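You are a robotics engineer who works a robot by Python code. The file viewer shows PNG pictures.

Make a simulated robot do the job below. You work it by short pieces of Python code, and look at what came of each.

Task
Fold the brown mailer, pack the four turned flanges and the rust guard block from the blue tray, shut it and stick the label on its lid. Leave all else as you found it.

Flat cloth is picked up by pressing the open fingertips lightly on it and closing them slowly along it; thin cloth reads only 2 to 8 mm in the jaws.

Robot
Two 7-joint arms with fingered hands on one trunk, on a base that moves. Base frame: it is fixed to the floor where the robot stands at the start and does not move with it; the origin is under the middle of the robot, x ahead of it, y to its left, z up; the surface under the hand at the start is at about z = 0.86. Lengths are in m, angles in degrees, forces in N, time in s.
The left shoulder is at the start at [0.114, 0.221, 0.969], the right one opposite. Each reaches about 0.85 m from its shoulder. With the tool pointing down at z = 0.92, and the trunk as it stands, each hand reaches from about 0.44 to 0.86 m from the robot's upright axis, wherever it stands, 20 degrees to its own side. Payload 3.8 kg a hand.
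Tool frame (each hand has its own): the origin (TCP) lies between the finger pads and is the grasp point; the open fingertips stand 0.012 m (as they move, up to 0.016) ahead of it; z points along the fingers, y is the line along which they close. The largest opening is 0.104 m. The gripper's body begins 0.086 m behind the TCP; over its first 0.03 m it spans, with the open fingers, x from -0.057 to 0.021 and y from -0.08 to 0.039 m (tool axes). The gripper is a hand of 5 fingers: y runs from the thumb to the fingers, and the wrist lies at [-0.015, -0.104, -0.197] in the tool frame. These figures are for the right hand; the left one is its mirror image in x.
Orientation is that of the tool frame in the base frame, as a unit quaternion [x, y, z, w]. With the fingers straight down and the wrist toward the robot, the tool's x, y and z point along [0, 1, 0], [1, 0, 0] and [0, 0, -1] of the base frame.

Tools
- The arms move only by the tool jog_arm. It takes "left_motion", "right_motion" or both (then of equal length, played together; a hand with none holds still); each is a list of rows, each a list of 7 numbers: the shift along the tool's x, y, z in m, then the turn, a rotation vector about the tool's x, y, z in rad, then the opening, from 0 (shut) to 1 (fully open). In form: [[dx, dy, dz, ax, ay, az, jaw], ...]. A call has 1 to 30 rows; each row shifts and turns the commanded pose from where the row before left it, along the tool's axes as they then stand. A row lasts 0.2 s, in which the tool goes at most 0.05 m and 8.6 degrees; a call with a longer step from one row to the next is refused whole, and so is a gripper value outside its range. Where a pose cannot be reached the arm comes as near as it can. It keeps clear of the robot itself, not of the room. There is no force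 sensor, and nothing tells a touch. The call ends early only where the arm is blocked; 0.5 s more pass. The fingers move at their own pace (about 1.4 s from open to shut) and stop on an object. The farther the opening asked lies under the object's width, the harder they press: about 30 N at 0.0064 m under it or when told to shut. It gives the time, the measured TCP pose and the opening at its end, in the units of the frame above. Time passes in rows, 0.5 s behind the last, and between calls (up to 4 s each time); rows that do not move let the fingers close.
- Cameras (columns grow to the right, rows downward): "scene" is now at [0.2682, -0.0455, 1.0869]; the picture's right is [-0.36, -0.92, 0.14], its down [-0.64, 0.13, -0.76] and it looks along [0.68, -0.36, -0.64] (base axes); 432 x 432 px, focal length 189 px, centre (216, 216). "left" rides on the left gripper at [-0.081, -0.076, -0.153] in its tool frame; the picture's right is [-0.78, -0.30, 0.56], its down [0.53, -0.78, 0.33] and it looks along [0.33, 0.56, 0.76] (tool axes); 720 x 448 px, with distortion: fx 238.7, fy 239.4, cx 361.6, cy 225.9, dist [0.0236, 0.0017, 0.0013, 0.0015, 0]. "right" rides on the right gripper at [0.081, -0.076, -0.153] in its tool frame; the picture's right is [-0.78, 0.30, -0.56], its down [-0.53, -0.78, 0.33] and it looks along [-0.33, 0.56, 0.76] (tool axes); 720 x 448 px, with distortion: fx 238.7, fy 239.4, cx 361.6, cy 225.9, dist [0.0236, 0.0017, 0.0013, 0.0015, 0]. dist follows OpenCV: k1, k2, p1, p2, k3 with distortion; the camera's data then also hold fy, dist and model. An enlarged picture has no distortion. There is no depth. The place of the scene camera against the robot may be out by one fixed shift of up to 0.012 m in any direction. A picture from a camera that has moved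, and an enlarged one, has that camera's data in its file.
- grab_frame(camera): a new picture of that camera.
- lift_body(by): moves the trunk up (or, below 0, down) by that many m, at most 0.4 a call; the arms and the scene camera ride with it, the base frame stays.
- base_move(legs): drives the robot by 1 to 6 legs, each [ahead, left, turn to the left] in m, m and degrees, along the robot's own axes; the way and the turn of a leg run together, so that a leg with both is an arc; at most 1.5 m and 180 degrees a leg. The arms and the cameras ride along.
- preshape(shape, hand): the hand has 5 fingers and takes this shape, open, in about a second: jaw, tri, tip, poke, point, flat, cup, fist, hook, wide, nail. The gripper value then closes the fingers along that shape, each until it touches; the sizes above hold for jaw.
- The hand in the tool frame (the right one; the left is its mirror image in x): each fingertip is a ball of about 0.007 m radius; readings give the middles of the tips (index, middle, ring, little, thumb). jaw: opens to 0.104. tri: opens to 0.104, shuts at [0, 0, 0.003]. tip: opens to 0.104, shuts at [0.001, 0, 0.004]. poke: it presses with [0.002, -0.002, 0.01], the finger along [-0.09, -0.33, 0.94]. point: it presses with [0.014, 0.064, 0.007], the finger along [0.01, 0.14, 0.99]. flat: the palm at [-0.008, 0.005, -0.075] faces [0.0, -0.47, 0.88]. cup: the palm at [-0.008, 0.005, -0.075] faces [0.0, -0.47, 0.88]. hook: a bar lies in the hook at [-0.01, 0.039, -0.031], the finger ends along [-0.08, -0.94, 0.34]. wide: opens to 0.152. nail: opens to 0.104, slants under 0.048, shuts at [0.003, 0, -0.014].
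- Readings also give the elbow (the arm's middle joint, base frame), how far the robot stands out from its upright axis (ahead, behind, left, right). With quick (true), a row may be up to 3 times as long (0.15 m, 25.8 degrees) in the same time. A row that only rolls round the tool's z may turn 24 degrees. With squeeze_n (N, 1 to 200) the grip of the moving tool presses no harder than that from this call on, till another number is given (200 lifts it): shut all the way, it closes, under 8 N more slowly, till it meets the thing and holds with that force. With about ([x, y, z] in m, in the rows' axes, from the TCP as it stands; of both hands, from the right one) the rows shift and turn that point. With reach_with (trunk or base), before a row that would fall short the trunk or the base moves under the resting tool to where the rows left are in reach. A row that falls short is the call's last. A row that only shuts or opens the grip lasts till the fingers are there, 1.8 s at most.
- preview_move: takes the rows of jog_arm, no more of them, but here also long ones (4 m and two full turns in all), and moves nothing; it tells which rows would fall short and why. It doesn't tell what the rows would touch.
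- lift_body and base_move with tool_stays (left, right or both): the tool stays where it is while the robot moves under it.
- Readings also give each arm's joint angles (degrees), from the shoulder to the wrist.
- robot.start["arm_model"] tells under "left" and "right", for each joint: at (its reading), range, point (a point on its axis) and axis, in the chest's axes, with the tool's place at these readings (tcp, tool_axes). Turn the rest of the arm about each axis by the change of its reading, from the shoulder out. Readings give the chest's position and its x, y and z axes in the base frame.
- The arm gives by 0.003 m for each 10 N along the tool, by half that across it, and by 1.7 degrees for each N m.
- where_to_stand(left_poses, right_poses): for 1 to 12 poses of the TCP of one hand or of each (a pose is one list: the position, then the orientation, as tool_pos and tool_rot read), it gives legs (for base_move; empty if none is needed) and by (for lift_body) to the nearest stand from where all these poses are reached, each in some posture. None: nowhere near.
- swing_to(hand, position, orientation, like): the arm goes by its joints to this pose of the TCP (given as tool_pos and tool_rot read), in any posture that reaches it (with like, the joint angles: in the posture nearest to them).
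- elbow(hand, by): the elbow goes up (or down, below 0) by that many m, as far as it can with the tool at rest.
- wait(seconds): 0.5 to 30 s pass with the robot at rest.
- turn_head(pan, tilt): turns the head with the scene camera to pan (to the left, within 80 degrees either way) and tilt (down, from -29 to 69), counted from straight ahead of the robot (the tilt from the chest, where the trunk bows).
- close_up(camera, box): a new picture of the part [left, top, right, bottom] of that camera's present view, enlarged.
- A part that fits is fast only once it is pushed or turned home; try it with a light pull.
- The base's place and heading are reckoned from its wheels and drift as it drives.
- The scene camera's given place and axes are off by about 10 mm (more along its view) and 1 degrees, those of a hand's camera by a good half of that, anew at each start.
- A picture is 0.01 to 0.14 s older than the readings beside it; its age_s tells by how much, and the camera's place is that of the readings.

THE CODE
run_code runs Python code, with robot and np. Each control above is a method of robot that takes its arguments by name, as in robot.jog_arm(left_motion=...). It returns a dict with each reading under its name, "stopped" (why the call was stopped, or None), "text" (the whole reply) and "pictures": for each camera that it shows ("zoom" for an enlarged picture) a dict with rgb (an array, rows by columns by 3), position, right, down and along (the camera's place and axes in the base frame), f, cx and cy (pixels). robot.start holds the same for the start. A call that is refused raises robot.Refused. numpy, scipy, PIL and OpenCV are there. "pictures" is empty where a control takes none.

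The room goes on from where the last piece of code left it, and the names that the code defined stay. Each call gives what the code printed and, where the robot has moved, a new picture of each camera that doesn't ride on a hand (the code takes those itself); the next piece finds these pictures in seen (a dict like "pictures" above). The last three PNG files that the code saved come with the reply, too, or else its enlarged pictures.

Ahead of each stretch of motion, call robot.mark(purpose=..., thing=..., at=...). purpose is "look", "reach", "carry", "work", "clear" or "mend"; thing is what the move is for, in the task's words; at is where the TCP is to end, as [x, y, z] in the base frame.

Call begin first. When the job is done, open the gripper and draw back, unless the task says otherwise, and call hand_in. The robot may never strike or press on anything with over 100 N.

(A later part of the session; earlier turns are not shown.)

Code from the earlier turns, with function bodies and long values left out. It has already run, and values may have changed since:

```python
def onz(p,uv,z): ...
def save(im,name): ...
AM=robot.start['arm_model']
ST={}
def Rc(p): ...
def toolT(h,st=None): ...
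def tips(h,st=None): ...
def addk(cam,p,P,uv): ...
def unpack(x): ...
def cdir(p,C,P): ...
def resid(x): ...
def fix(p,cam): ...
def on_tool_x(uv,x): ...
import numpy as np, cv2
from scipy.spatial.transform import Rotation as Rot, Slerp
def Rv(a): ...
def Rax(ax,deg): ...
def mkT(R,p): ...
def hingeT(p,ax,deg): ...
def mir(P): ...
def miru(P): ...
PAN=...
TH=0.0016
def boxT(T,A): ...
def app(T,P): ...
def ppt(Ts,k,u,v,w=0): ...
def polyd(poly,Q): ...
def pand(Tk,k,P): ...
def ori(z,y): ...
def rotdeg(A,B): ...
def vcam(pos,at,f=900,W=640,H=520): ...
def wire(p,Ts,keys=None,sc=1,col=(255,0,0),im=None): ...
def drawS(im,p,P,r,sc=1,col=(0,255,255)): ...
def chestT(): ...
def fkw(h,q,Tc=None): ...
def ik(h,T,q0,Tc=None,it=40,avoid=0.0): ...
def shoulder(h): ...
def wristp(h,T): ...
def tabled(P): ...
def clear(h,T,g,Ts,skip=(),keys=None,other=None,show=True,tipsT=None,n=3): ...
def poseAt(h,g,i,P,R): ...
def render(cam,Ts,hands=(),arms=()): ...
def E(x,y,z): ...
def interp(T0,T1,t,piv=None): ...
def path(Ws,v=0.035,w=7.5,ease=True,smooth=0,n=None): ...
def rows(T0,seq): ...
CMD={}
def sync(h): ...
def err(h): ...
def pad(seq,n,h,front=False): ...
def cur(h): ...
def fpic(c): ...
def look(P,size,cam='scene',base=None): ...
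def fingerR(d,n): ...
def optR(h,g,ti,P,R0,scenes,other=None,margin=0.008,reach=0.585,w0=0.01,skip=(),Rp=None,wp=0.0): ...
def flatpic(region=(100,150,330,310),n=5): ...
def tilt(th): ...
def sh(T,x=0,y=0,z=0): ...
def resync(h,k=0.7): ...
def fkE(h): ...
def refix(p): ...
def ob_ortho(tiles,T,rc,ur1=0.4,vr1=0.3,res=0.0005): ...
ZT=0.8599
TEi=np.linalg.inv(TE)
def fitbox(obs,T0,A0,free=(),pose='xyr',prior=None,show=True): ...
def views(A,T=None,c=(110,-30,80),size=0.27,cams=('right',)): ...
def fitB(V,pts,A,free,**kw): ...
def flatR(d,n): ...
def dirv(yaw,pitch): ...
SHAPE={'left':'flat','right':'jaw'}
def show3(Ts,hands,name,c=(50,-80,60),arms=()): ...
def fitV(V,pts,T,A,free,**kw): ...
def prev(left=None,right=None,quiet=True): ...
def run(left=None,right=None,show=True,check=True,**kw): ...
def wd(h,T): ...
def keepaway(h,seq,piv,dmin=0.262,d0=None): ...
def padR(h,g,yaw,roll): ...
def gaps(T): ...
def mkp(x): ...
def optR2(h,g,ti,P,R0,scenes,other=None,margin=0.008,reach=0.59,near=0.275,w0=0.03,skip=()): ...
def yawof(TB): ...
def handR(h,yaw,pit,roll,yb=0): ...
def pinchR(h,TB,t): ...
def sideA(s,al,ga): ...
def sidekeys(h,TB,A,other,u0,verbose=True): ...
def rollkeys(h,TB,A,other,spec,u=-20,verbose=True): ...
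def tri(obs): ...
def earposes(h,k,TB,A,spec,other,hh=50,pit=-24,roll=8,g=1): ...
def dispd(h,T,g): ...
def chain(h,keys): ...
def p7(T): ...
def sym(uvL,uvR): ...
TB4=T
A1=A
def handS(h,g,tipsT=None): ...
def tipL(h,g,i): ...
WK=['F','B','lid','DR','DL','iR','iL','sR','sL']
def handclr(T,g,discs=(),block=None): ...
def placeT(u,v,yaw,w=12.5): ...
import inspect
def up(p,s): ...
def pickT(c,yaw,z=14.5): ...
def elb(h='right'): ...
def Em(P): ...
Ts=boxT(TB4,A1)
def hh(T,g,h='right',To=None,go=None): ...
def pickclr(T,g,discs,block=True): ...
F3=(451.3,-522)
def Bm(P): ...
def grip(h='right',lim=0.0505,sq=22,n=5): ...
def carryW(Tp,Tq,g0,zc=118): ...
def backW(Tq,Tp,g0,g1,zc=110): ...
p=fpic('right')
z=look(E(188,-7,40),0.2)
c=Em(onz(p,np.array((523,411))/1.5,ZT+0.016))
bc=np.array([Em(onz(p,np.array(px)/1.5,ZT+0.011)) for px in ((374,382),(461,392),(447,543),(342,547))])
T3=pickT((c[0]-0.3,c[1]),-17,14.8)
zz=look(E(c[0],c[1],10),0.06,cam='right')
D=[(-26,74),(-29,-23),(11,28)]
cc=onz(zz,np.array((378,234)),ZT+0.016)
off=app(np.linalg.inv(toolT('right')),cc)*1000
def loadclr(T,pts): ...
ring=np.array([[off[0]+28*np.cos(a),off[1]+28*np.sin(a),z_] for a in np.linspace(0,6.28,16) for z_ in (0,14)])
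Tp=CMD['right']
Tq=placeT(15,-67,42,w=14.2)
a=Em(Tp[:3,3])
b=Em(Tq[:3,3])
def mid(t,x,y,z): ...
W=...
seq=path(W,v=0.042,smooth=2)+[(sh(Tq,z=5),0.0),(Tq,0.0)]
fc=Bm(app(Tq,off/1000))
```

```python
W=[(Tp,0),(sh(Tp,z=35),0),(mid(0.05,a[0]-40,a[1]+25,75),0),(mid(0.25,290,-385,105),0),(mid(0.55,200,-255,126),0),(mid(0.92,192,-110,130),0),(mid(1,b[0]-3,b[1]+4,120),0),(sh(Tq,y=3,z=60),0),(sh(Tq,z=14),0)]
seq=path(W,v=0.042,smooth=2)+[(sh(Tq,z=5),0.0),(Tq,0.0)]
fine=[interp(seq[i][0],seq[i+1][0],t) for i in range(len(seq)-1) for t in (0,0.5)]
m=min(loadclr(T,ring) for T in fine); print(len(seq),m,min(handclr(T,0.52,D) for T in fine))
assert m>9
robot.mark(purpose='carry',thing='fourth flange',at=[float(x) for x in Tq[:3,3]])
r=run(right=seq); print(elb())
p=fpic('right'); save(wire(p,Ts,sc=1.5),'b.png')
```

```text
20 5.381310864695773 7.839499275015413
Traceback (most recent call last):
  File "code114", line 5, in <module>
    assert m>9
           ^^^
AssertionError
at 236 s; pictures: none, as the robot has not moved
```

```python
for T in fine[20:]:
    P=app(T,ring/1000); d={k:pand(Ts[k],k,P).min() for k in WK}; k=min(d,key=d.get); print(Bm(T[:3,3]),k,round(d[k]*1000))
```

```text
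[  15.2 -231.7  122.9] DR 65
[  11.9 -212.2  124. ] DR 58
[   8.6 -192.8  125.1] DR 52
[   7.1 -173.3  125. ] sR 42
[   5.7 -153.8  124.8] sR 35
[   5.7 -137.6  121. ] sR 31
[   5.7 -121.4  117.2] sR 27
[   7.5 -106.8  110.5] sR 21
[  9.2 -92.3 103.8] sR 14
[ 10.5 -82.   93.5] sR 5
[ 11.8 -71.8  83.1] iR 14
[ 13.4 -68.7  65.8] iR 17
[ 15.  -65.7  48.5] iR 20
[ 15.  -66.3  38.4] iR 19
[ 15.  -67.   28.2] iR 19
[ 15.  -67.   23.7] iR 19
[ 15.  -67.   19.2] iR 19
[ 15.  -67.   16.7] iR 19
at 236 s; pictures: none, as the robot has not moved
```

```python
W=[(Tp,0),(sh(Tp,z=35),0),(mid(0.05,a[0]-40,a[1]+25,75),0),(mid(0.25,290,-385,105),0),(mid(0.55,200,-255,124),0),(mid(0.92,192,-100,130),0),(mid(1,b[0]-4,b[1]+16,118),0),(sh(Tq,x=-1,y=8,z=62),0),(sh(Tq,z=14),0)]
seq=path(W,v=0.040,smooth=2)+[(sh(Tq,z=5),0.0),(Tq,0.0)]
fine=[interp(seq[i][0],seq[i+1][0],t) for i in range(len(seq)-1) for t in (0,0.5)]
m=min(loadclr(T,ring) for T in fine); print(len(seq),m,min(handclr(T,0.52,D) for T in fine))
assert m>9
robot.mark(purpose='carry',thing='fourth flange',at=[float(x) for x in Tq[:3,3]])
r=run(right=seq); print(elb())
p=fpic('right'); save(wire(p,Ts,sc=1.5),'b.png')
```

```text
21 14.061400915279288 7.839499275015413
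every row is in reach
left off(E mm) [ 0.1  0.  -0.4] rot(E deg) [-0.   0.1 -0. ] grip 0.0509 [32.4, 57.6, 1.6, 117.1, 112.0, -102.9, -51.2]
right off(E mm) [0.9 0.6 2.4] rot(E deg) [-0.1  0.5  0.1] grip 0.0421 [93.6, 53.9, -89.8, 126.7, 63.4, -56.9, 35.6]
[  16. -460.  231.]
at 242 s; pictures: scene, b.png
```

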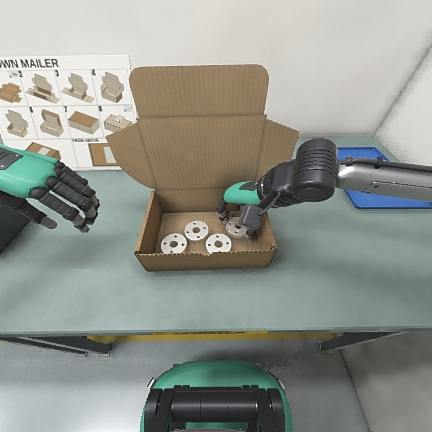

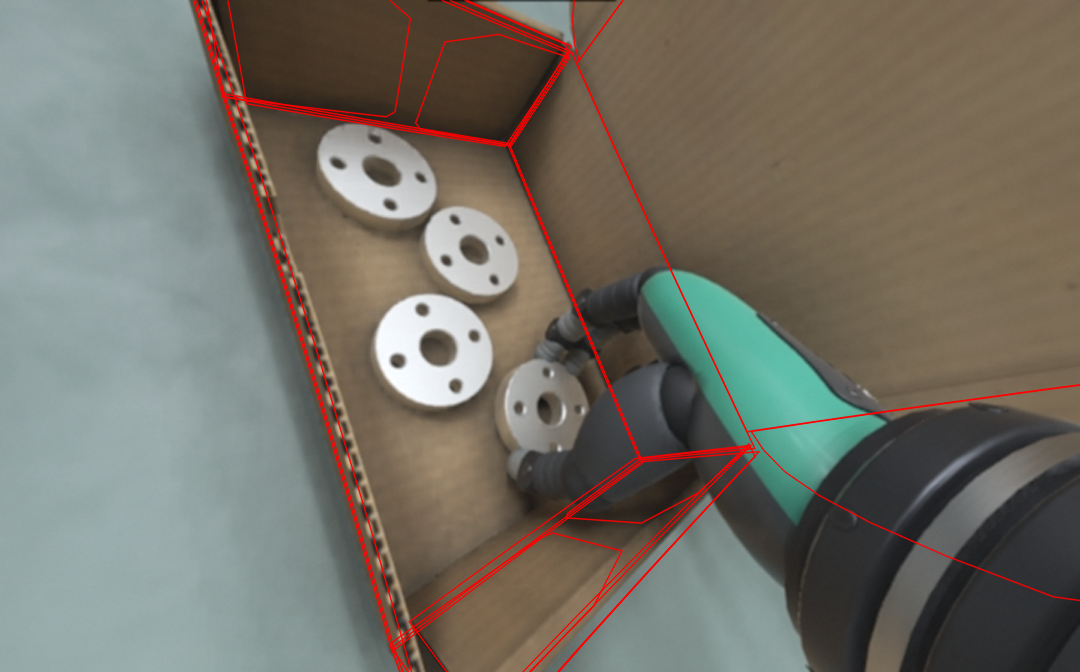

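```python
D=[tuple(Bm(onz(p,np.array(px)/1.5,ZT+0.0165))[:2]) for px in ((382,171),(438,347),(474,249),(551,408))]; print(D)
BLK=[419,-463.5,5]
TK=pickT(BLK[:2],5,13.5); Tq=CMD['right']; a=Em(TK[:3,3]); b=Em(Tq[:3,3])
def mid(t,x,y,z): return mkT(interp(TK,Tq,t)[:3,:3],E(x,y,z))
W=[(Tq,0.6),(sh(Tq,x=-1,y=5,z=60),0.6),(mid(1,b[0]-4,b[1]+8,108),0.6),(mid(0.9,190,-105,120),0.6),(mid(0.55,200,-255,116),0.7),(mid(0.25,290,-385,95),0.83),(mid(0.05,a[0]-30,a[1]+16,66),0.83),(sh(TK,z=24),0.83)]
seq=path(W,v=0.045,smooth=2)
fine=[(interp(seq[i][0],seq[i+1][0],t),seq[i][1]) for i in range(len(seq)-1) for t in (0,0.5)]
print(len(seq),min(handclr(T,g+0.03) for T,g in fine),min(wd('right',T) for T,g in seq),pickclr(TK,0.83,[]))
assert prev(right=seq+[(TK,0.83)])
robot.mark(purpose='clear',thing='fourth flange',at=[float(x) for x in sh(CMD['right'],z=70)[:3,3]])
r=run(right=[(CMD['right'],0.60)],check=False,show=False); print(ST['right_grip_width'])
assert ST['right_grip_width']>0.06
robot.mark(purpose='reach',thing='rust guard block',at=[float(x) for x in TK[:3,3]])
r=run(right=seq,check=False); print(elb())
p=fpic('right'); up(p,1.5).save('b.png'); z=look(E(188,-7,40),0.2); save(wire(z,Ts,sc=2),'a.png'); up(look(E(419,-463,10),0.07),2).save('c.png')
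```

```text
[(np.float64(-27.9), np.float64(76.2)), (np.float64(-31.6), np.float64(-19.4)), (np.float64(7.3), np.float64(29.8)), (np.float64(16.7), np.float64(-66.5))]
15 1.4555189302306133 0.3049335023828028 {'blk': 5, 'rim': 51}
every row is in reach
0.0634
left off(E mm) [ 0.3 -0.1 -0.2] rot(E deg) [0. 0. 0.] grip 0.0509 [32.9, 57.7, 1.7, 117.2, 112.4, -103.0, -50.8]
right off(E mm) [-1.7 -1.2  0.1] rot(E deg) [-0.2  0.5 -0. ] grip 0.0876 [96.1, 60.9, -85.4, 65.2, 88.5, -53.3, -1.3]
[ -12. -479.  240.]
at 247 s; pictures: scene, b.png, a.png, c.png
```

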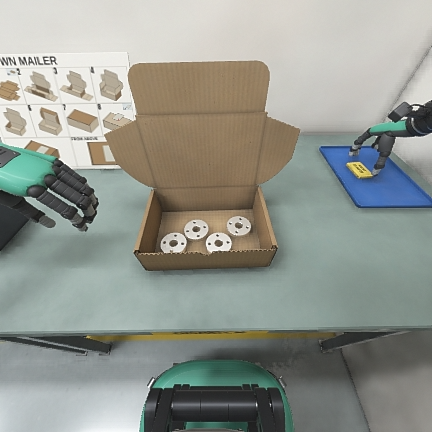

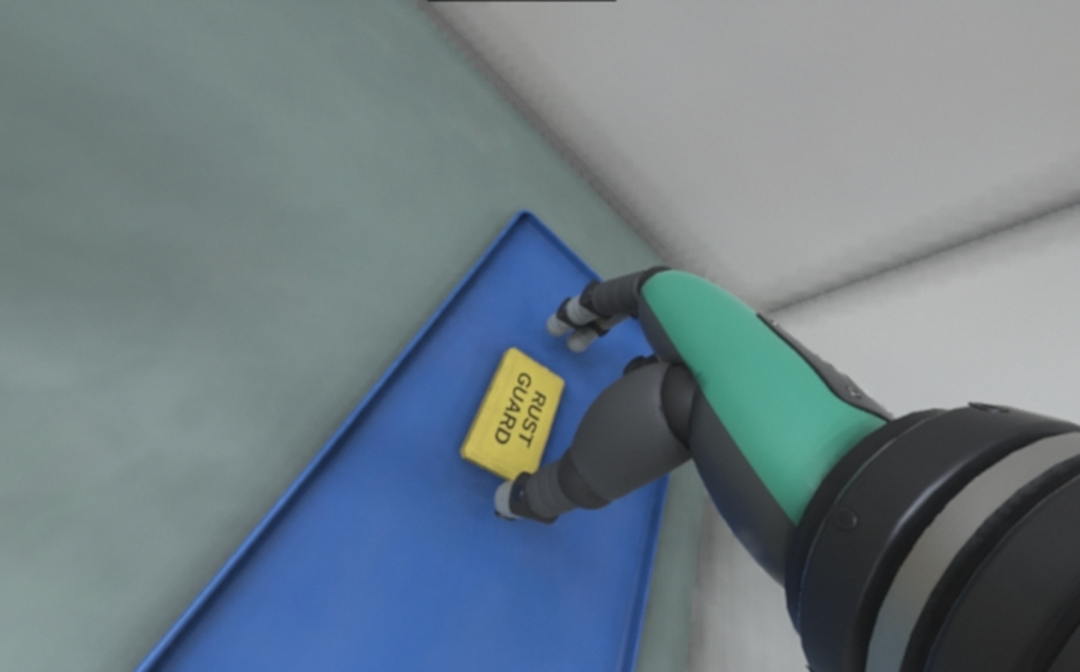

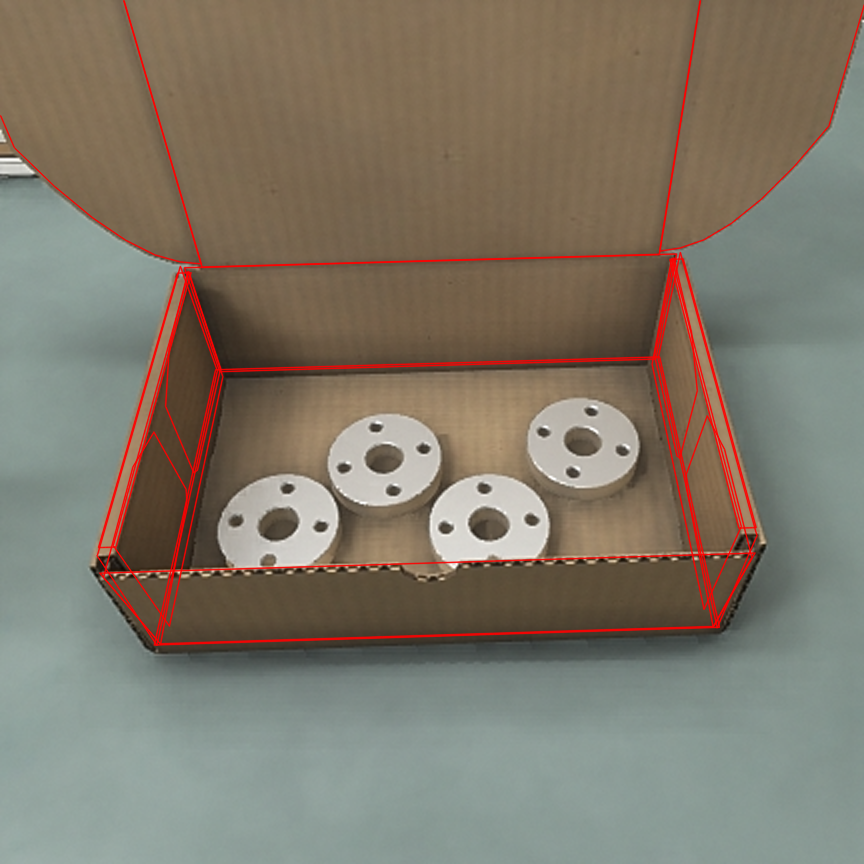

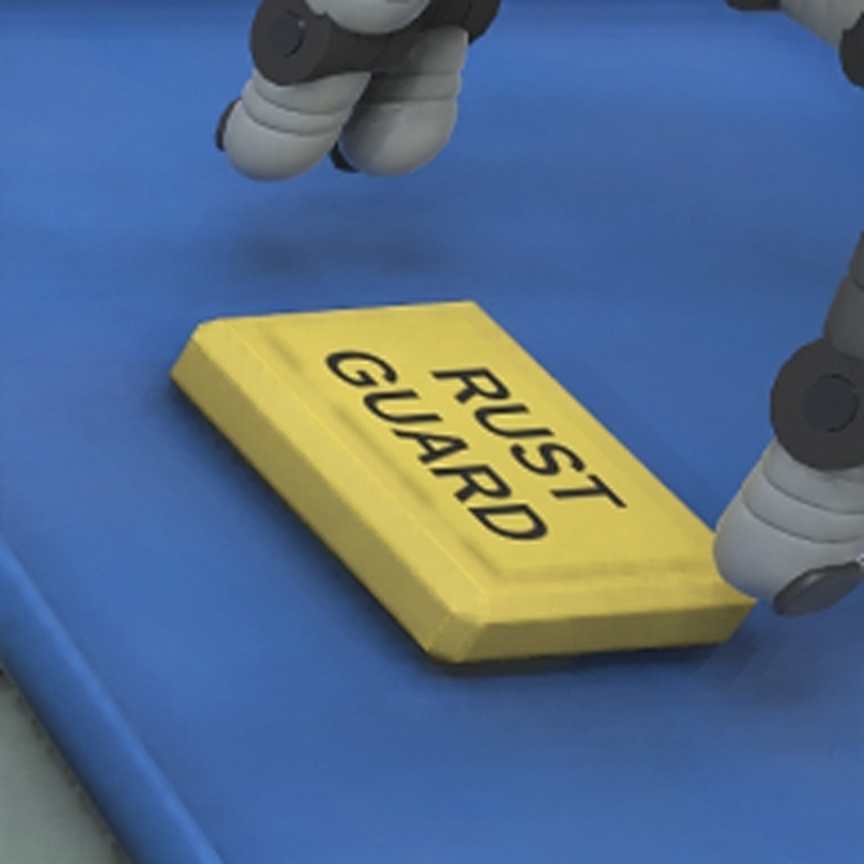

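```python
bc=np.array([Em(onz(p,np.array(px)/1.5,ZT+0.010)) for px in ((511,347),(566,381),(460,453))]); print(bc,(bc[1]+bc[2])/2)
TK=pickT((419,-463.5),5,13.0)
r=run(right=[(sh(TK,z=9),0.83),(TK,0.83)],check=False); grip(lim=0.0675,sq=14,n=3); err('right')
print(np.round(app(TEi,tips('right'))*1000,1))
zz=look(E(419,-463.5,10),0.07,cam='right'); up(zz,1.2).save('a.png'); up(look(E(419,-463,10),0.07),2).save('c.png')
```

```text
[[ 451.4 -437.4   10. ]
 [ 457.1 -482.1   10. ]
 [ 381.6 -442.2   10. ]] [ 419.35 -462.15   10.  ]
left off(E mm) [-0.8  0.8 -0.1] rot(E deg) [0. 0. 0.] grip 0.0509 [32.8, 57.7, 1.7, 117.2, 112.3, -103.0, -50.9]
right off(E mm) [-1.   1.1  2.6] rot(E deg) [ 0.  -0.2 -0. ] grip 0.0872 [93.2, 60.8, -85.3, 65.2, 88.2, -49.8, -1.2]
0.0685 249.1 | 0.0633 249.8 | 
[[ 458.2 -451.1   12.2]
 [ 459.2 -469.3   13.1]
 [ 413.6 -487.7   78.2]
 [ 413.8 -500.6   83.2]
 [ 378.8 -466.9   12.5]]
at 250 s; pictures: scene, a.png, c.png
```

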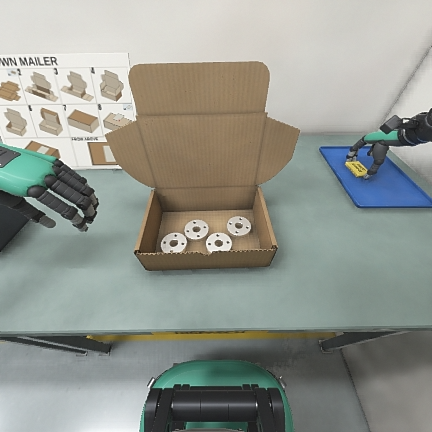

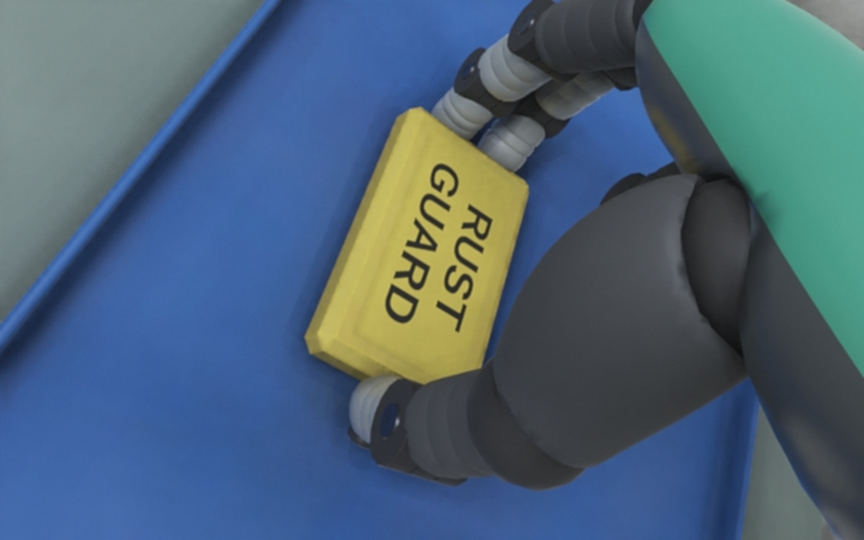

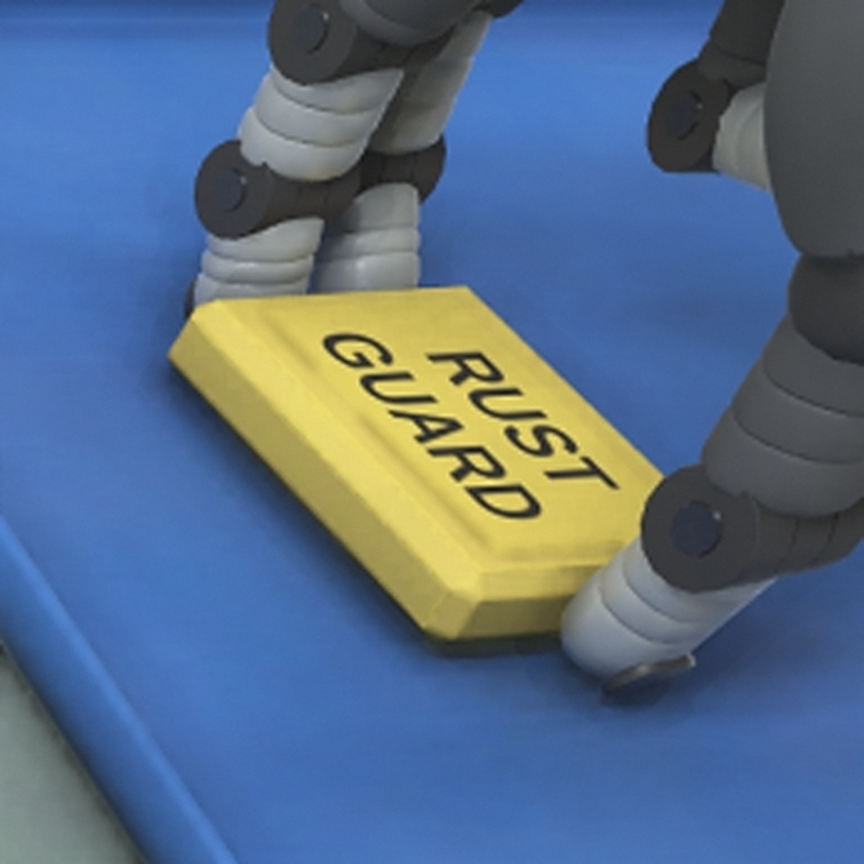

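```python
Tp=CMD['right']; Tq=placeT(-12,5,35,w=27.0); a=Em(Tp[:3,3]); b=Em(Tq[:3,3])
def mid(t,x,y,z): return mkT(interp(Tp,Tq,t)[:3,:3],E(x,y,z))
bl=np.array([[x,y,z_] for x in (-22,0,22) for y in (-35,0,35) for z_ in (0,13)])
W=[(Tp,0),(sh(Tp,z=35),0),(mid(0.05,a[0]-40,a[1]+22,75),0),(mid(0.25,280,-370,105),0),(mid(0.55,195,-250,122),0),(mid(0.92,180,-70,122),0),(sh(Tq,y=-5,z=66),0),(sh(Tq,z=14),0)]
seq=path(W,v=0.042,smooth=2)+[(sh(Tq,z=5),0.0),(Tq,0.0)]
fine=[interp(seq[i][0],seq[i+1][0],t) for i in range(len(seq)-1) for t in (0,0.5)]
m=min(loadclr(T,bl) for T in fine); print(len(seq),m,min(handclr(T,0.68) for T in fine),handclr(Tq,0.80),handclr(Tq,0.80,D))
assert m>9
robot.mark(purpose='carry',thing='rust guard block',at=[float(x) for x in Tq[:3,3]])
r=run(right=seq); print(elb())
p=fpic('right'); save(wire(p,Ts,sc=1.5),'b.png')
```

```text
19 20.676932844559367 25.345271403806443 23.32158618183369 2.00000000000002
every row is in reach
left off(E mm) [-0.2  0.6 -0.2] rot(E deg) [0. 0. 0.] grip 0.0509 [32.6, 57.6, 1.7, 117.1, 112.2, -102.9, -51.0]
right off(E mm) [-1.7  2.4  0.8] rot(E deg) [0.2 0.3 0.2] grip 0.0635 [97.1, 39.3, -91.4, 128.5, 54.8, -67.4, 59.4]
[  62. -401.  236.]
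at 254 s; pictures: scene, b.png
```

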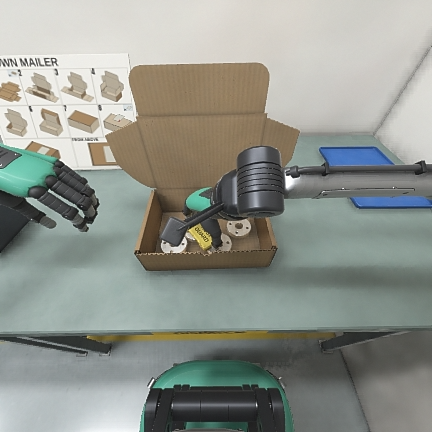

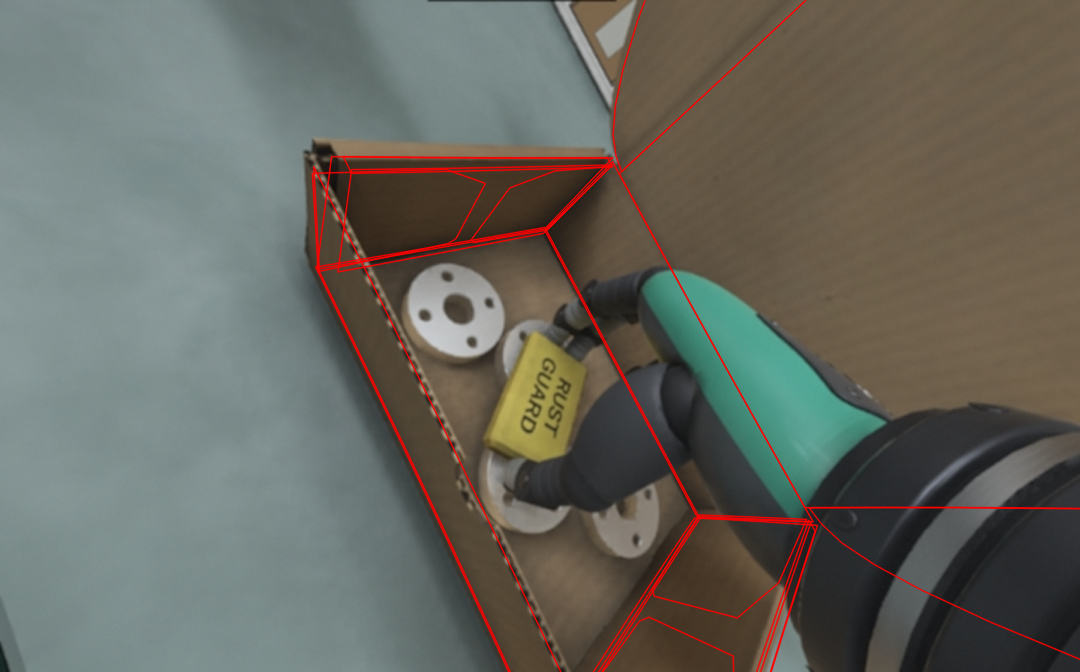

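```python
np.set_printoptions(suppress=True,linewidth=170)
for k in ('B','lid','DR','tuck','F','oR','sR','iR'): print(k,PAN[k])
print(TH)
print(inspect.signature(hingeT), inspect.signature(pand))
for g in (1.0,0.6,0.0):
    S,N=handS('left',g)
    print(g)
    for n,s in zip(N,S):
        if n.startswith(('th','idx')) or (g==1.0 and n in('palm','wrist','cam')): print('  ',n,np.round(s*1000).astype(int).tolist(),end='')
    print()
for h in ('left','right'): print(h,[j['range'] for j in AM[h]['joints']] if 'joints' in AM[h] else AM[h].keys())
```

```text
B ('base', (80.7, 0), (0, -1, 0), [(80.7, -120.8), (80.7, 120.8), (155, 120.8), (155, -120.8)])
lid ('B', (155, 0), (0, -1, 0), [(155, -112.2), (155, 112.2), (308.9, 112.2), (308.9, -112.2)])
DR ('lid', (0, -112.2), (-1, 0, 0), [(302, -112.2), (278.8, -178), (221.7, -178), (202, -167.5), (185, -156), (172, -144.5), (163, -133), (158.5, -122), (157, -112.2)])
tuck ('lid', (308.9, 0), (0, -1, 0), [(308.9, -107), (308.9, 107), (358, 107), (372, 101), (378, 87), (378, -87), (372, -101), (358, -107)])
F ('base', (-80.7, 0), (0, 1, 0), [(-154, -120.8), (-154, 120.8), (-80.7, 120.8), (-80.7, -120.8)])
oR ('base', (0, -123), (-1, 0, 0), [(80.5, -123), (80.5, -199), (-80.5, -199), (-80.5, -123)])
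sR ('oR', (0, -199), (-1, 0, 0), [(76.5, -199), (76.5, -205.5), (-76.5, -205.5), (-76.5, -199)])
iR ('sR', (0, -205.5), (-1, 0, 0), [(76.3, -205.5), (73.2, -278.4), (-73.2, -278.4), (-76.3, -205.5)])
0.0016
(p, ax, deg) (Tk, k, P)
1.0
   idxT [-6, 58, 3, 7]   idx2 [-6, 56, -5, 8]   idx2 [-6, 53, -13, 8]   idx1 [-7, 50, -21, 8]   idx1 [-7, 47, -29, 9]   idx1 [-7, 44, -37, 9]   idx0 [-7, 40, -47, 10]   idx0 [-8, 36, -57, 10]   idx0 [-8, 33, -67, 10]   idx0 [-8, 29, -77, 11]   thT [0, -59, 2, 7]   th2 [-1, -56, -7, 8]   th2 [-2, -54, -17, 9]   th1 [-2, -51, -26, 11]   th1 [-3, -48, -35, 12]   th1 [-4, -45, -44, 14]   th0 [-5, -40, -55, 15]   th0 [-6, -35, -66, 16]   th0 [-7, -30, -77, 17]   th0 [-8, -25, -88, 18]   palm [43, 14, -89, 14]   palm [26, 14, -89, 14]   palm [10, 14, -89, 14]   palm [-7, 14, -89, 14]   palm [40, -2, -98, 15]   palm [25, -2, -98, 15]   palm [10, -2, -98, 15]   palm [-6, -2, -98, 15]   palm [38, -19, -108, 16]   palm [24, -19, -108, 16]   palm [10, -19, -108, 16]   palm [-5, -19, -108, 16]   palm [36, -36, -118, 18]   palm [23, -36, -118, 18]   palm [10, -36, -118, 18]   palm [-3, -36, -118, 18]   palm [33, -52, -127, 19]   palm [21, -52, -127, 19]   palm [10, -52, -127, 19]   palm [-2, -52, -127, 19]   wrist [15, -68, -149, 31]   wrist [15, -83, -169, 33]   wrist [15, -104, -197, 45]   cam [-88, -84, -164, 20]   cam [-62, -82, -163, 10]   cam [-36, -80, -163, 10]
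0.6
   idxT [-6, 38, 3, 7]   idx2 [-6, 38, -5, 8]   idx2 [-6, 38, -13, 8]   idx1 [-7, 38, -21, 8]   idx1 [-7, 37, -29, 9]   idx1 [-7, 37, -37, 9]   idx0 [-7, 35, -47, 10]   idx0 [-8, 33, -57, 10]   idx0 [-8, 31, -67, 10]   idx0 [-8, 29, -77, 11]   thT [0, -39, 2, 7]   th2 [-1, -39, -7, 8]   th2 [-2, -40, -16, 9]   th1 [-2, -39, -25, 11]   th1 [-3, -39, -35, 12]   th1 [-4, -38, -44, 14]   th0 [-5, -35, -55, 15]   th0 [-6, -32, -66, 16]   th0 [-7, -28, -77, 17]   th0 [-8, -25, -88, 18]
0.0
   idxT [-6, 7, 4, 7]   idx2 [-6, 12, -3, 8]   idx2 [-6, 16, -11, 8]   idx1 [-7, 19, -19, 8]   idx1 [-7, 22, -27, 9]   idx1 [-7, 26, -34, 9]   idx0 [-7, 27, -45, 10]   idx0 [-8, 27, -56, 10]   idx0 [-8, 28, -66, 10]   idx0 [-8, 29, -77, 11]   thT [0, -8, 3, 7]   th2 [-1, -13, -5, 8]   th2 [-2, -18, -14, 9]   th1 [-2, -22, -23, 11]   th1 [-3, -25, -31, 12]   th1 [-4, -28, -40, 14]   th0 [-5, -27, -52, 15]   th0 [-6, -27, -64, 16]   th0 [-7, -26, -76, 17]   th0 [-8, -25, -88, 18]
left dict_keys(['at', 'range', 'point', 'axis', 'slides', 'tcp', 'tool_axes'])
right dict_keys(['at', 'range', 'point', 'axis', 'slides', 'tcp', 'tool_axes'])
at 254 s; pictures: none, as the robot has not moved
```

```python
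Ts=boxT(TB4,A1)
z1=look(ppt(Ts,'lid',175,120),0.06); z2=look(ppt(Ts,'lid',300,115),0.06); z3=look(ppt(Ts,'lid',165,110),0.05,cam='right')
up(z1,2).save('a.png'); up(z2,2).save('b.png'); up(z3,1.4).save('c.png')
```

```text
at 254 s; pictures: a.png, b.png, c.png
```

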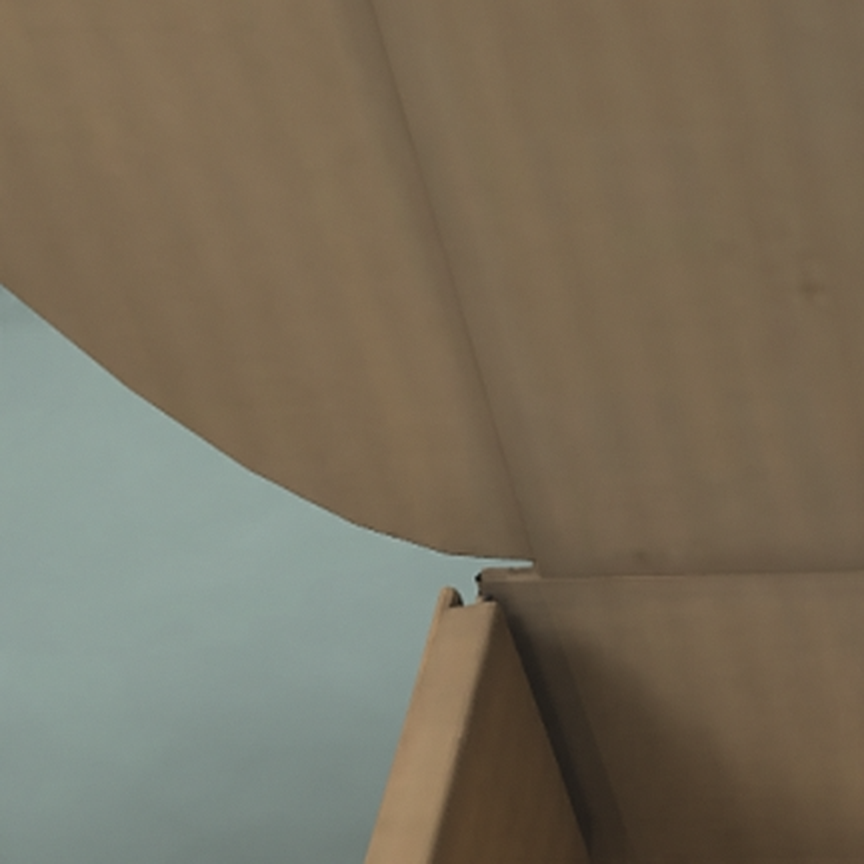

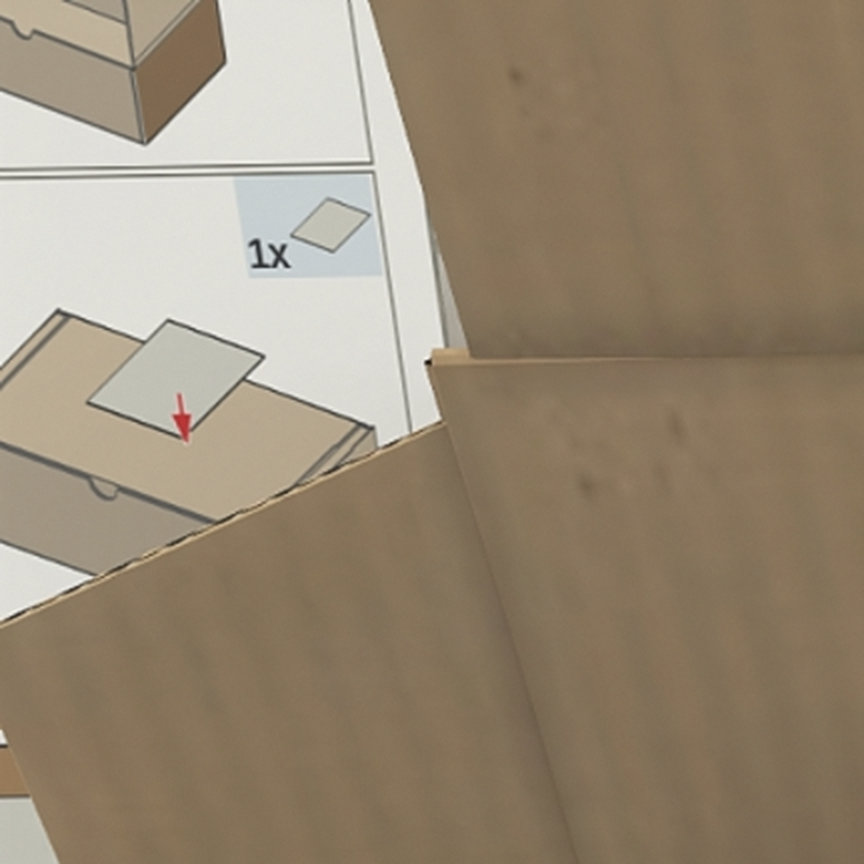

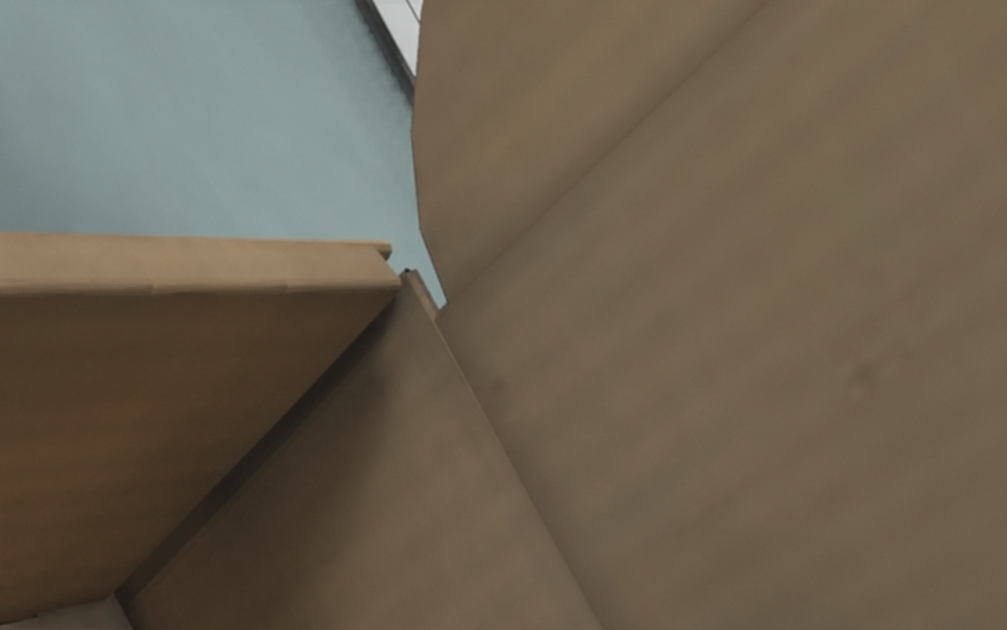

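```python
from scipy.optimize import minimize
print(AM['right']['range'],AM['left']['range'])
print(Bm(ppt(Ts,'lid',155,0)),Bm(ppt(Ts,'lid',308.9,0)),Bm(ppt(Ts,'lid',200,0,10))-Bm(ppt(Ts,'lid',200,0,0)),Bm(ppt(Ts,'sR',0,-205.5)),Bm(ppt(Ts,'iR',0,-278)),Bm(ppt(Ts,'F',-154,0)))
def scene(a,th,tk,TB=None,**kw):
    A=dict(A1); A.update(lid=a,DR=th,DL=th,tuck=tk); A.update(kw); return boxT(TB4 if TB is None else TB,A)
KEYS=['F','B','lid','DR','DL','tuck','oR','oL','sR','sL','iR','iL']
def jawS(h,g):
    s=SHAPE[h]; SHAPE[h]='jaw'; o=handS(h,g); SHAPE[h]=s; return o
def jtip(h,g,i):
    s=SHAPE[h]; SHAPE[h]='jaw'; o=tipL(h,g,i); SHAPE[h]=s; return o
def dists(h,T,g,Ts,keys=KEYS):
    S,N=jawS(h,g); P=app(T,S[:,:3]); return {k:pand(Ts[k],k,P)-S[:,3] for k in keys},N,P,S
def report(h,T,g,Ts,n=4,keys=KEYS):
    d,N,P,S=dists(h,T,g,Ts,keys); o=[]
    for k in d:
        for nm in set(N): o.append((d[k][N==nm].min()*1000,k,str(nm)))
    o.sort(); tb=(P[:,2]-S[:,3]-ZT).min()*1000
    return ' '.join(f'{k}/{nm}:{v:.0f}' for v,k,nm in o[:n])+f' tab {tb:.0f} wd {wd(h,T):.3f}'
T_=scene(0,90,50); print(Bm(ppt(T_,'DR',260,-178)),Bm(ppt(T_,'tuck',378,0)))
S,N=jawS('right',0.75); print([ (str(n),np.round(s*1000).astype(int).tolist()) for n,s in zip(N,S) if n.endswith('T')])
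```

```text
[[-66.0, 170.0], [-23.0, 147.0], [-147.0, 147.0], [2.0, 144.0], [-164.0, 164.0], [-115.0, 115.0], [-172.0, 172.0]] [[-66.0, 170.0], [-23.0, 147.0], [-147.0, 147.0], [2.0, 144.0], [-164.0, 164.0], [-115.0, 115.0], [-172.0, 172.0]]
[81.3  0.  73.5] [ 92.6   0.  227. ] [-9.9  0.   0.8] [  -0.  -116.5   74.4] [  -0.  -117.3    2.7] [-86.1  -0.   72.3]
[  18.4 -111.4  179.7] [ 32.5   0.  272.2]
[('idxT', [6, 46, 3, 7]), ('midT', [-11, 46, 4, 7]), ('ringT', [-28, 47, 0, 7]), ('litT', [-43, 45, -17, 7]), ('thT', [0, -46, 2, 7])]
at 254 s; pictures: none, as the robot has not moved
```

```python
print(pand(Ts['lid'],'lid',np.array([ppt(Ts,'lid',230,0,10),ppt(Ts,'lid',230,0,-10),ppt(Ts,'lid',230,0,0)]))*1000)
RB=TB4[:3,:3]
def thumbAxis(g):
    S,N=jawS('right',g); a=S[N=='thT'][0,:3]; b=S[N=='th2'][-1,:3]; return (a-b)/np.linalg.norm(a-b)
def flapPose(R,g,a,th,s0=84,ell=0.011,Ts=None):
    """right hand: thumb across the dust flap's edge, or its tip on the face"""
    Ts=Ts or scene(a,th,50); Tf=Ts['DR']; ax=R@thumbAxis(g); sv=Tf[:3,0]; dv=-Tf[:3,1]; ov=-Tf[:3,2]
    ah=ax-sv*(ax@sv); ah/=np.linalg.norm(ah); n=np.cross(sv,ah); n*=np.sign(n@(dv+ov))   # from edge to thumb
    edge=ppt(Ts,'DR',155+s0,-178)
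    P=edge+ell*ah+0.0092*n
    if (P-edge)@ov<0.008 or n@dv<0: P=edge-dv*(ell+0.001)+ov*0.008
    return mkT(R,P-R@jtip('right',g,4)),np.degrees(np.arctan2(ah@RB[:,1],ah@RB[:,0]))
def optK(a,th,R0,g0,nu=None,touch=False,s0=84,wmin=0.285,w0=1.0):
    Ts=scene(a,th,50)
    def f(x):
        R=Rot.from_rotvec(x[:3]).as_matrix()@R0; g=float(np.clip(x[3],0.3,1.0)); T,n_=flapPose(R,g,a,th,s0,Ts=Ts)
        d,N,P,S=dists('right',T,g,Ts,['lid','DR','tuck','sR','oR','F']); c=0
        tipm=np.isin(N,['idxT','midT','ringT','litT']); thm=np.isin(N,['thT','th2'])
        for k in d:
            m=np.full(len(N),0.008)
            if k=='DR': m[thm]=-0.001; m[N=='th1']=0.003
            if k=='lid': m[tipm]=0.0 if touch else 0.003; m[np.isin(N,['idx2','mid2','ring2','lit2'])]=0.001
            c+=(np.maximum(m-d[k],0)**2).sum()*1e6
        L=app(np.linalg.inv(Ts['lid']),P[tipm])*1000
        c+=(np.maximum(L[:3,2]+8,0)**2).sum()*(1 if th>60 else 0)
        if touch:
            i=np.argmax(L[:,2]); c+=(L[i,2]+8.2)**2+0.2*max(L[i,0]-298,0)**2+0.2*max(-L[i,1]-95,0)**2
        if nu is not None: c+=0.05*(n_-nu)**2
        c+=(max(wmin-wd('right',T),0)*1000)**2*0.2+w0*30*(x[:3]@x[:3])+w0*30*(x[3]-g0)**2+100*(x[3]-g)**2
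        return c
    r=minimize(f,[0,0,0,g0],method='Powell',options=dict(xtol=1e-3,ftol=1e-4,maxfev=900)); x=r.x
    R=Rot.from_rotvec(x[:3]).as_matrix()@R0; g=float(np.clip(x[3],0.3,1)); T,n_=flapPose(R,g,a,th,s0,Ts=Ts)
    L=app(np.linalg.inv(Ts['lid']),app(T,np.array([jtip('right',g,i) for i in range(3)])))*1000
    print(a,th,'c %.1f nu %.0f g %.2f'%(r.fun,n_,g),'z',np.round(RB.T@R[:,2],2),'y',np.round(RB.T@R[:,1],2),report('right',T,g,Ts),'tips',np.round(L[:2]).astype(int).tolist())
    return T,g
import time; t0=time.time()
R0=RB@ori([.44,.37,-.82],[.65,.5,.58])
K5=optK(0,93,R0,0.8,touch=True)
KK={}; T,g=K5
for a,th,nu in ((0,65,None),(2,45,42),(7,25,38),(11,8,36),(-3,0,36)):
    T,g=optK(a,th,T[:3,:3],g,nu); KK[th]=(T,g)
T,g=K5
for a in (15,30,45):
    T,g=optK(a,92,Rax(RB[:,1],-15*0.5)@T[:3,:3],g,touch=True); KK[100+a]=(T,g)
print(time.time()-t0)
```

```text
[10.   8.4 -0. ]
0 93 c 131.6 nu 77 g 0.87 z [ 0.23  0.89 -0.39] y [0.68 0.14 0.72] DR/thT:-1 lid/idx2:5 tuck/idx2:5 DR/th2:6 tab 148 wd 0.347 tips [[318, -98, -12], [309, -105, -25]]
0 65 c 0.0 nu 77 g 0.87 z [ 0.23  0.89 -0.39] y [0.68 0.14 0.72] DR/thT:-1 DR/th2:5 DR/th1:15 lid/idxT:17 tab 148 wd 0.362 tips [[318, -123, -20], [309, -130, -33]]
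2 45 c 6.8 nu 47 g 0.72 z [ 0.58  0.69 -0.43] y [0.59 0.02 0.81] DR/th2:-1 DR/thT:-1 DR/th1:3 DR/th0:21 tab 146 wd 0.297 tips [[312, -149, -18], [305, -161, -29]]
7 25 c 0.6 nu 39 g 0.67 z [ 0.67  0.6  -0.43] y [ 0.55 -0.01  0.83] DR/th2:0 DR/th1:4 DR/thT:4 DR/th0:21 tab 142 wd 0.290 tips [[306, -168, -38], [299, -181, -46]]
11 8 c 0.1 nu 37 g 0.65 z [ 0.71  0.56 -0.43] y [ 0.54 -0.03  0.84] DR/th2:0 DR/th1:4 DR/thT:6 DR/th0:20 tab 142 wd 0.294 tips [[301, -175, -58], [295, -189, -66]]
-3 0 c 0.1 nu 35 g 0.67 z [ 0.67  0.6  -0.43] y [ 0.55 -0.02  0.84] DR/th2:0 DR/thT:6 DR/th1:6 DR/th0:25 tab 141 wd 0.331 tips [[313, -175, -52], [308, -189, -62]]
15 92 c 14.0 nu 112 g 0.66 z [-0.29  0.84 -0.46] y [0.69 0.52 0.51] DR/thT:-1 lid/idxT:0 lid/idx2:3 DR/th2:6 tab 137 wd 0.423 tips [[271, -73, -9], [256, -75, -17]]
30 92 c 0.1 nu 112 g 0.63 z [-0.24  0.83 -0.5 ] y [0.6  0.53 0.59] DR/thT:-1 lid/idxT:-0 lid/idx2:3 lid/midT:6 tab 116 wd 0.407 tips [[262, -73, -8], [247, -75, -15]]
45 92 c 0.1 nu 110 g 0.60 z [-0.18  0.82 -0.54] y [0.51 0.54 0.67] DR/thT:-1 lid/idxT:-0 lid/idx2:3 lid/midT:4 tab 91 wd 0.396 tips [[254, -74, -8], [238, -76, -13]]
22.24210262298584
at 254 s; pictures: none, as the robot has not moved
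```

```python
def cornerPose(Ts,pth,pfi,roll,ti=0,h='right',zref=None):
    """thumb tip at pth, finger ti at pfi; roll about that line"""
    L=np.linalg.norm(pfi-pth)
    gs=np.linspace(0,1,11); ls=[np.linalg.norm(jtip(h,g,ti)-jtip(h,g,4)) for g in gs]; g=float(np.interp(L,ls,gs))
    c=jtip(h,g,ti)-jtip(h,g,4); Rt=ori(np.array([0,0,1.])-c*c[2]/(c@c),c)
    y=(pfi-pth)/L; zr=np.array([0,0,-1.]) if zref is None else zref; z=zr-y*(zr@y); z/=np.linalg.norm(z); z=Rax(y,roll)@z
    R=ori(z,y)@Rt.T
    return mkT(R,pth-R@jtip(h,g,4)),g
RA=RB@ori([.58,.48,-.66],[.62,.26,.73])
Ts5=scene(0,93,50); out=[]
for u in (270,280,290,297):
  for v in (-60,-75,-90,-100):
    for roll in (-60,-45,-30,-15,0,15,30,45,60):
        T,g=cornerPose(Ts5,ppt(Ts5,'DR',155+88,-112.2-46,-8.6),ppt(Ts5,'lid',u,v,-8.6),roll)
        d,N,P,S=dists('right',T,g,Ts5,['lid','DR','tuck']); m=~np.isin(N,['idxT','midT','ringT','thT','th2','idx2','mid2'])
        cl=min(min(d[k][m].min() for k in d)*1000, min(d[k][~m].min() for k in d)*1000+7)
        out.append((rotdeg(RA.T@T[:3,:3]) if 0 else np.degrees(Rot.from_matrix(RA.T@T[:3,:3]).magnitude()),cl,wd('right',T),u,v,roll,g,np.round(RB.T@T[:3,2],2)))
for o in sorted([o for o in out if o[1]>4.5 and o[2]>0.28],key=lambda o:o[0])[:16]: print(np.round(o[:7],2),o[7])
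for a,th in ((-3,0),(11,8),(7,25),(2,45)):
    T,n_=flapPose(RA,0.7,a,th,86); print(th,round(n_),report('right',T,0.7,scene(a,th,50),5))
```

```text
[  51.89    4.81    0.38  270.   -100.     60.      0.47] [-0.06  0.89 -0.45]
[ 56.28   4.68   0.41 270.   -90.    60.     0.5 ] [-0.2   0.87 -0.45]
[ 56.68   5.37   0.45 270.   -60.    45.     0.67] [-0.35  0.65 -0.67]
[ 61.02   5.93   0.45 280.   -75.    60.     0.61] [-0.34  0.83 -0.44]
[ 63.18   7.     0.45 270.   -75.    60.     0.57] [-0.38  0.8  -0.46]
[ 65.95   5.84   0.48 297.   -60.    60.     0.79] [-0.43  0.81 -0.41]
[ 66.45   6.73   0.48 290.   -60.    60.     0.75] [-0.45  0.79 -0.43]
[ 67.57   7.     0.48 280.   -60.    60.     0.7 ] [-0.48  0.75 -0.45]
[ 69.26   7.     0.48 270.   -60.    60.     0.67] [-0.51  0.72 -0.47]
0 31 DR/th2:-0 DR/th1:2 DR/thT:6 DR/th0:16 DR/idx1:46 tab 153 wd 0.339
8 40 DR/th2:-1 DR/th1:-1 DR/thT:6 DR/th0:10 DR/idx1:53 tab 154 wd 0.309
25 37 DR/th2:-1 DR/th1:-0 DR/thT:5 DR/th0:11 DR/idx1:41 tab 152 wd 0.296
45 34 DR/th2:-1 DR/th1:1 DR/thT:3 DR/th0:13 lid/idx2:19 tab 154 wd 0.282
at 254 s; pictures: none, as the robot has not moved
```

```python
def tuckPinch(tk,al=25,t=46,vin=17,a=None,back=0):
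    Ts=scene(A1['lid'] if a is None else a,0,tk); Tt=Ts['tuck']; tv=Tt[:3,0]; vv=Tt[:3,1]; ov=-Tt[:3,2]
    z=-vv*np.cos(np.radians(al))-tv*np.sin(np.radians(al))
    return mkT(ori(z,ov),ppt(Ts,'tuck',308.9+t,107-vin,-0.8)-z*back/1000),Ts
for al in (15,25,35):
    for tk in (0,30,60,95):
        T,Ts_=tuckPinch(tk,al); 
        d,N,P,S=dists('left',T,0.0,Ts_,['lid','DL','tuck']); 
        print(al,tk,Em(T[:3,3]),Em(wristp('left',T)),report('left',T,0.0,Ts_,4,['lid','DL','sL']))
    T,_=tuckPinch(95,al); print('  open',report('left',T,0.95,scene(A1['lid'],0,50),5))
    T,Ts_=tuckPinch(0,al); print('  pre',report('left',T,0.5,Ts_,5))
    print(np.round(app(np.linalg.inv(Ts_['tuck']),app(T,np.array([jtip('left',0,i) for i in range(5)])))*1000-[308.9,0,0]).tolist())
```

```text
15 0 [283.4  84.9 274.4] [178.5 277.  318.5] lid/litT:5 lid/lit2:9 DL/litT:11 lid/ringT:14 tab 229 wd 0.370
15 30 [260.   84.4 270. ] [146.6 276.4 257.6] lid/litT:5 lid/lit2:9 DL/litT:12 lid/ringT:14 tab 213 wd 0.333
15 60 [242.   84.1 254.4] [149.4 276.4 188.9] lid/litT:5 lid/lit2:9 DL/litT:12 lid/ringT:14 tab 144 wd 0.341
15 95 [234.   83.9 227.9] [195.1 277.3 123.4] lid/litT:5 lid/lit2:9 DL/litT:11 lid/ringT:14 tab 78 wd 0.401
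  open tuck/idxT:-0 tuck/idx2:-0 tuck/idx1:7 tuck/mid2:7 tuck/midT:8 tab 78 wd 0.401
  pre tuck/idxT:25 tuck/midT:25 tuck/idx2:25 tuck/thT:26 tuck/idx1:26 tab 228 wd 0.370
[[51.0, 85.0, -8.0], [34.0, 89.0, -8.0], [20.0, 97.0, -9.0], [9.0, 112.0, -11.0], [45.0, 87.0, 7.0]]
25 0 [283.4  84.9 274.4] [181.1 267.8 351.6] lid/litT:10 lid/ringT:15 DL/litT:15 lid/lit2:16 tab 234 wd 0.378
25 30 [260.   84.4 270. ] [132.4 266.8 287.5] lid/litT:10 lid/ringT:15 lid/lit2:16 DL/litT:16 tab 238 wd 0.319
25 60 [242.   84.1 254.4] [122.2 266.6 207.6] lid/litT:10 lid/ringT:15 lid/lit2:16 DL/litT:16 tab 163 wd 0.310
25 95 [234.   83.9 227.9] [162.1 267.4 123. ] lid/litT:10 DL/litT:14 lid/ringT:15 lid/lit2:16 tab 78 wd 0.369
  open tuck/idxT:-1 tuck/idx2:-0 tuck/mid2:6 tuck/midT:8 tuck/idx1:8 tab 78 wd 0.369
  pre tuck/idxT:25 tuck/midT:25 tuck/idx2:25 tuck/idx1:26 tuck/thT:26 tab 233 wd 0.378
[[50.0, 84.0, -8.0], [34.0, 91.0, -8.0], [22.0, 101.0, -9.0], [13.0, 119.0, -11.0], [45.0, 87.0, 7.0]]
35 0 [283.4  84.9 274.4] [183.7 252.9 382.5] lid/litT:16 lid/ringT:17 DL/litT:22 lid/ring2:22 tab 239 wd 0.388
35 30 [260.   84.4 270. ] [119.2 251.6 315.4] lid/litT:16 lid/ringT:17 lid/ring2:22 DL/litT:22 tab 243 wd 0.308
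35 60 [242.   84.1 254.4] [ 96.8 251.2 225. ] lid/litT:16 lid/ringT:17 DL/litT:22 lid/ring2:22 tab 180 wd 0.280
35 95 [234.   83.9 227.9] [131.4 251.8 122.6] lid/litT:16 lid/ringT:17 DL/litT:19 DL/ringT:21 tab 78 wd 0.338
  open tuck/idxT:-1 tuck/idx2:-1 tuck/mid2:5 tuck/midT:8 tuck/idx1:10 tab 78 wd 0.338
  pre tuck/idxT:25 tuck/midT:25 tuck/idx2:25 tuck/idx1:25 tuck/th1:26 tab 239 wd 0.388
[[49.0, 83.0, -8.0], [35.0, 93.0, -8.0], [24.0, 105.0, -9.0], [18.0, 124.0, -11.0], [44.0, 88.0, 7.0]]
at 254 s; pictures: none, as the robot has not moved
```

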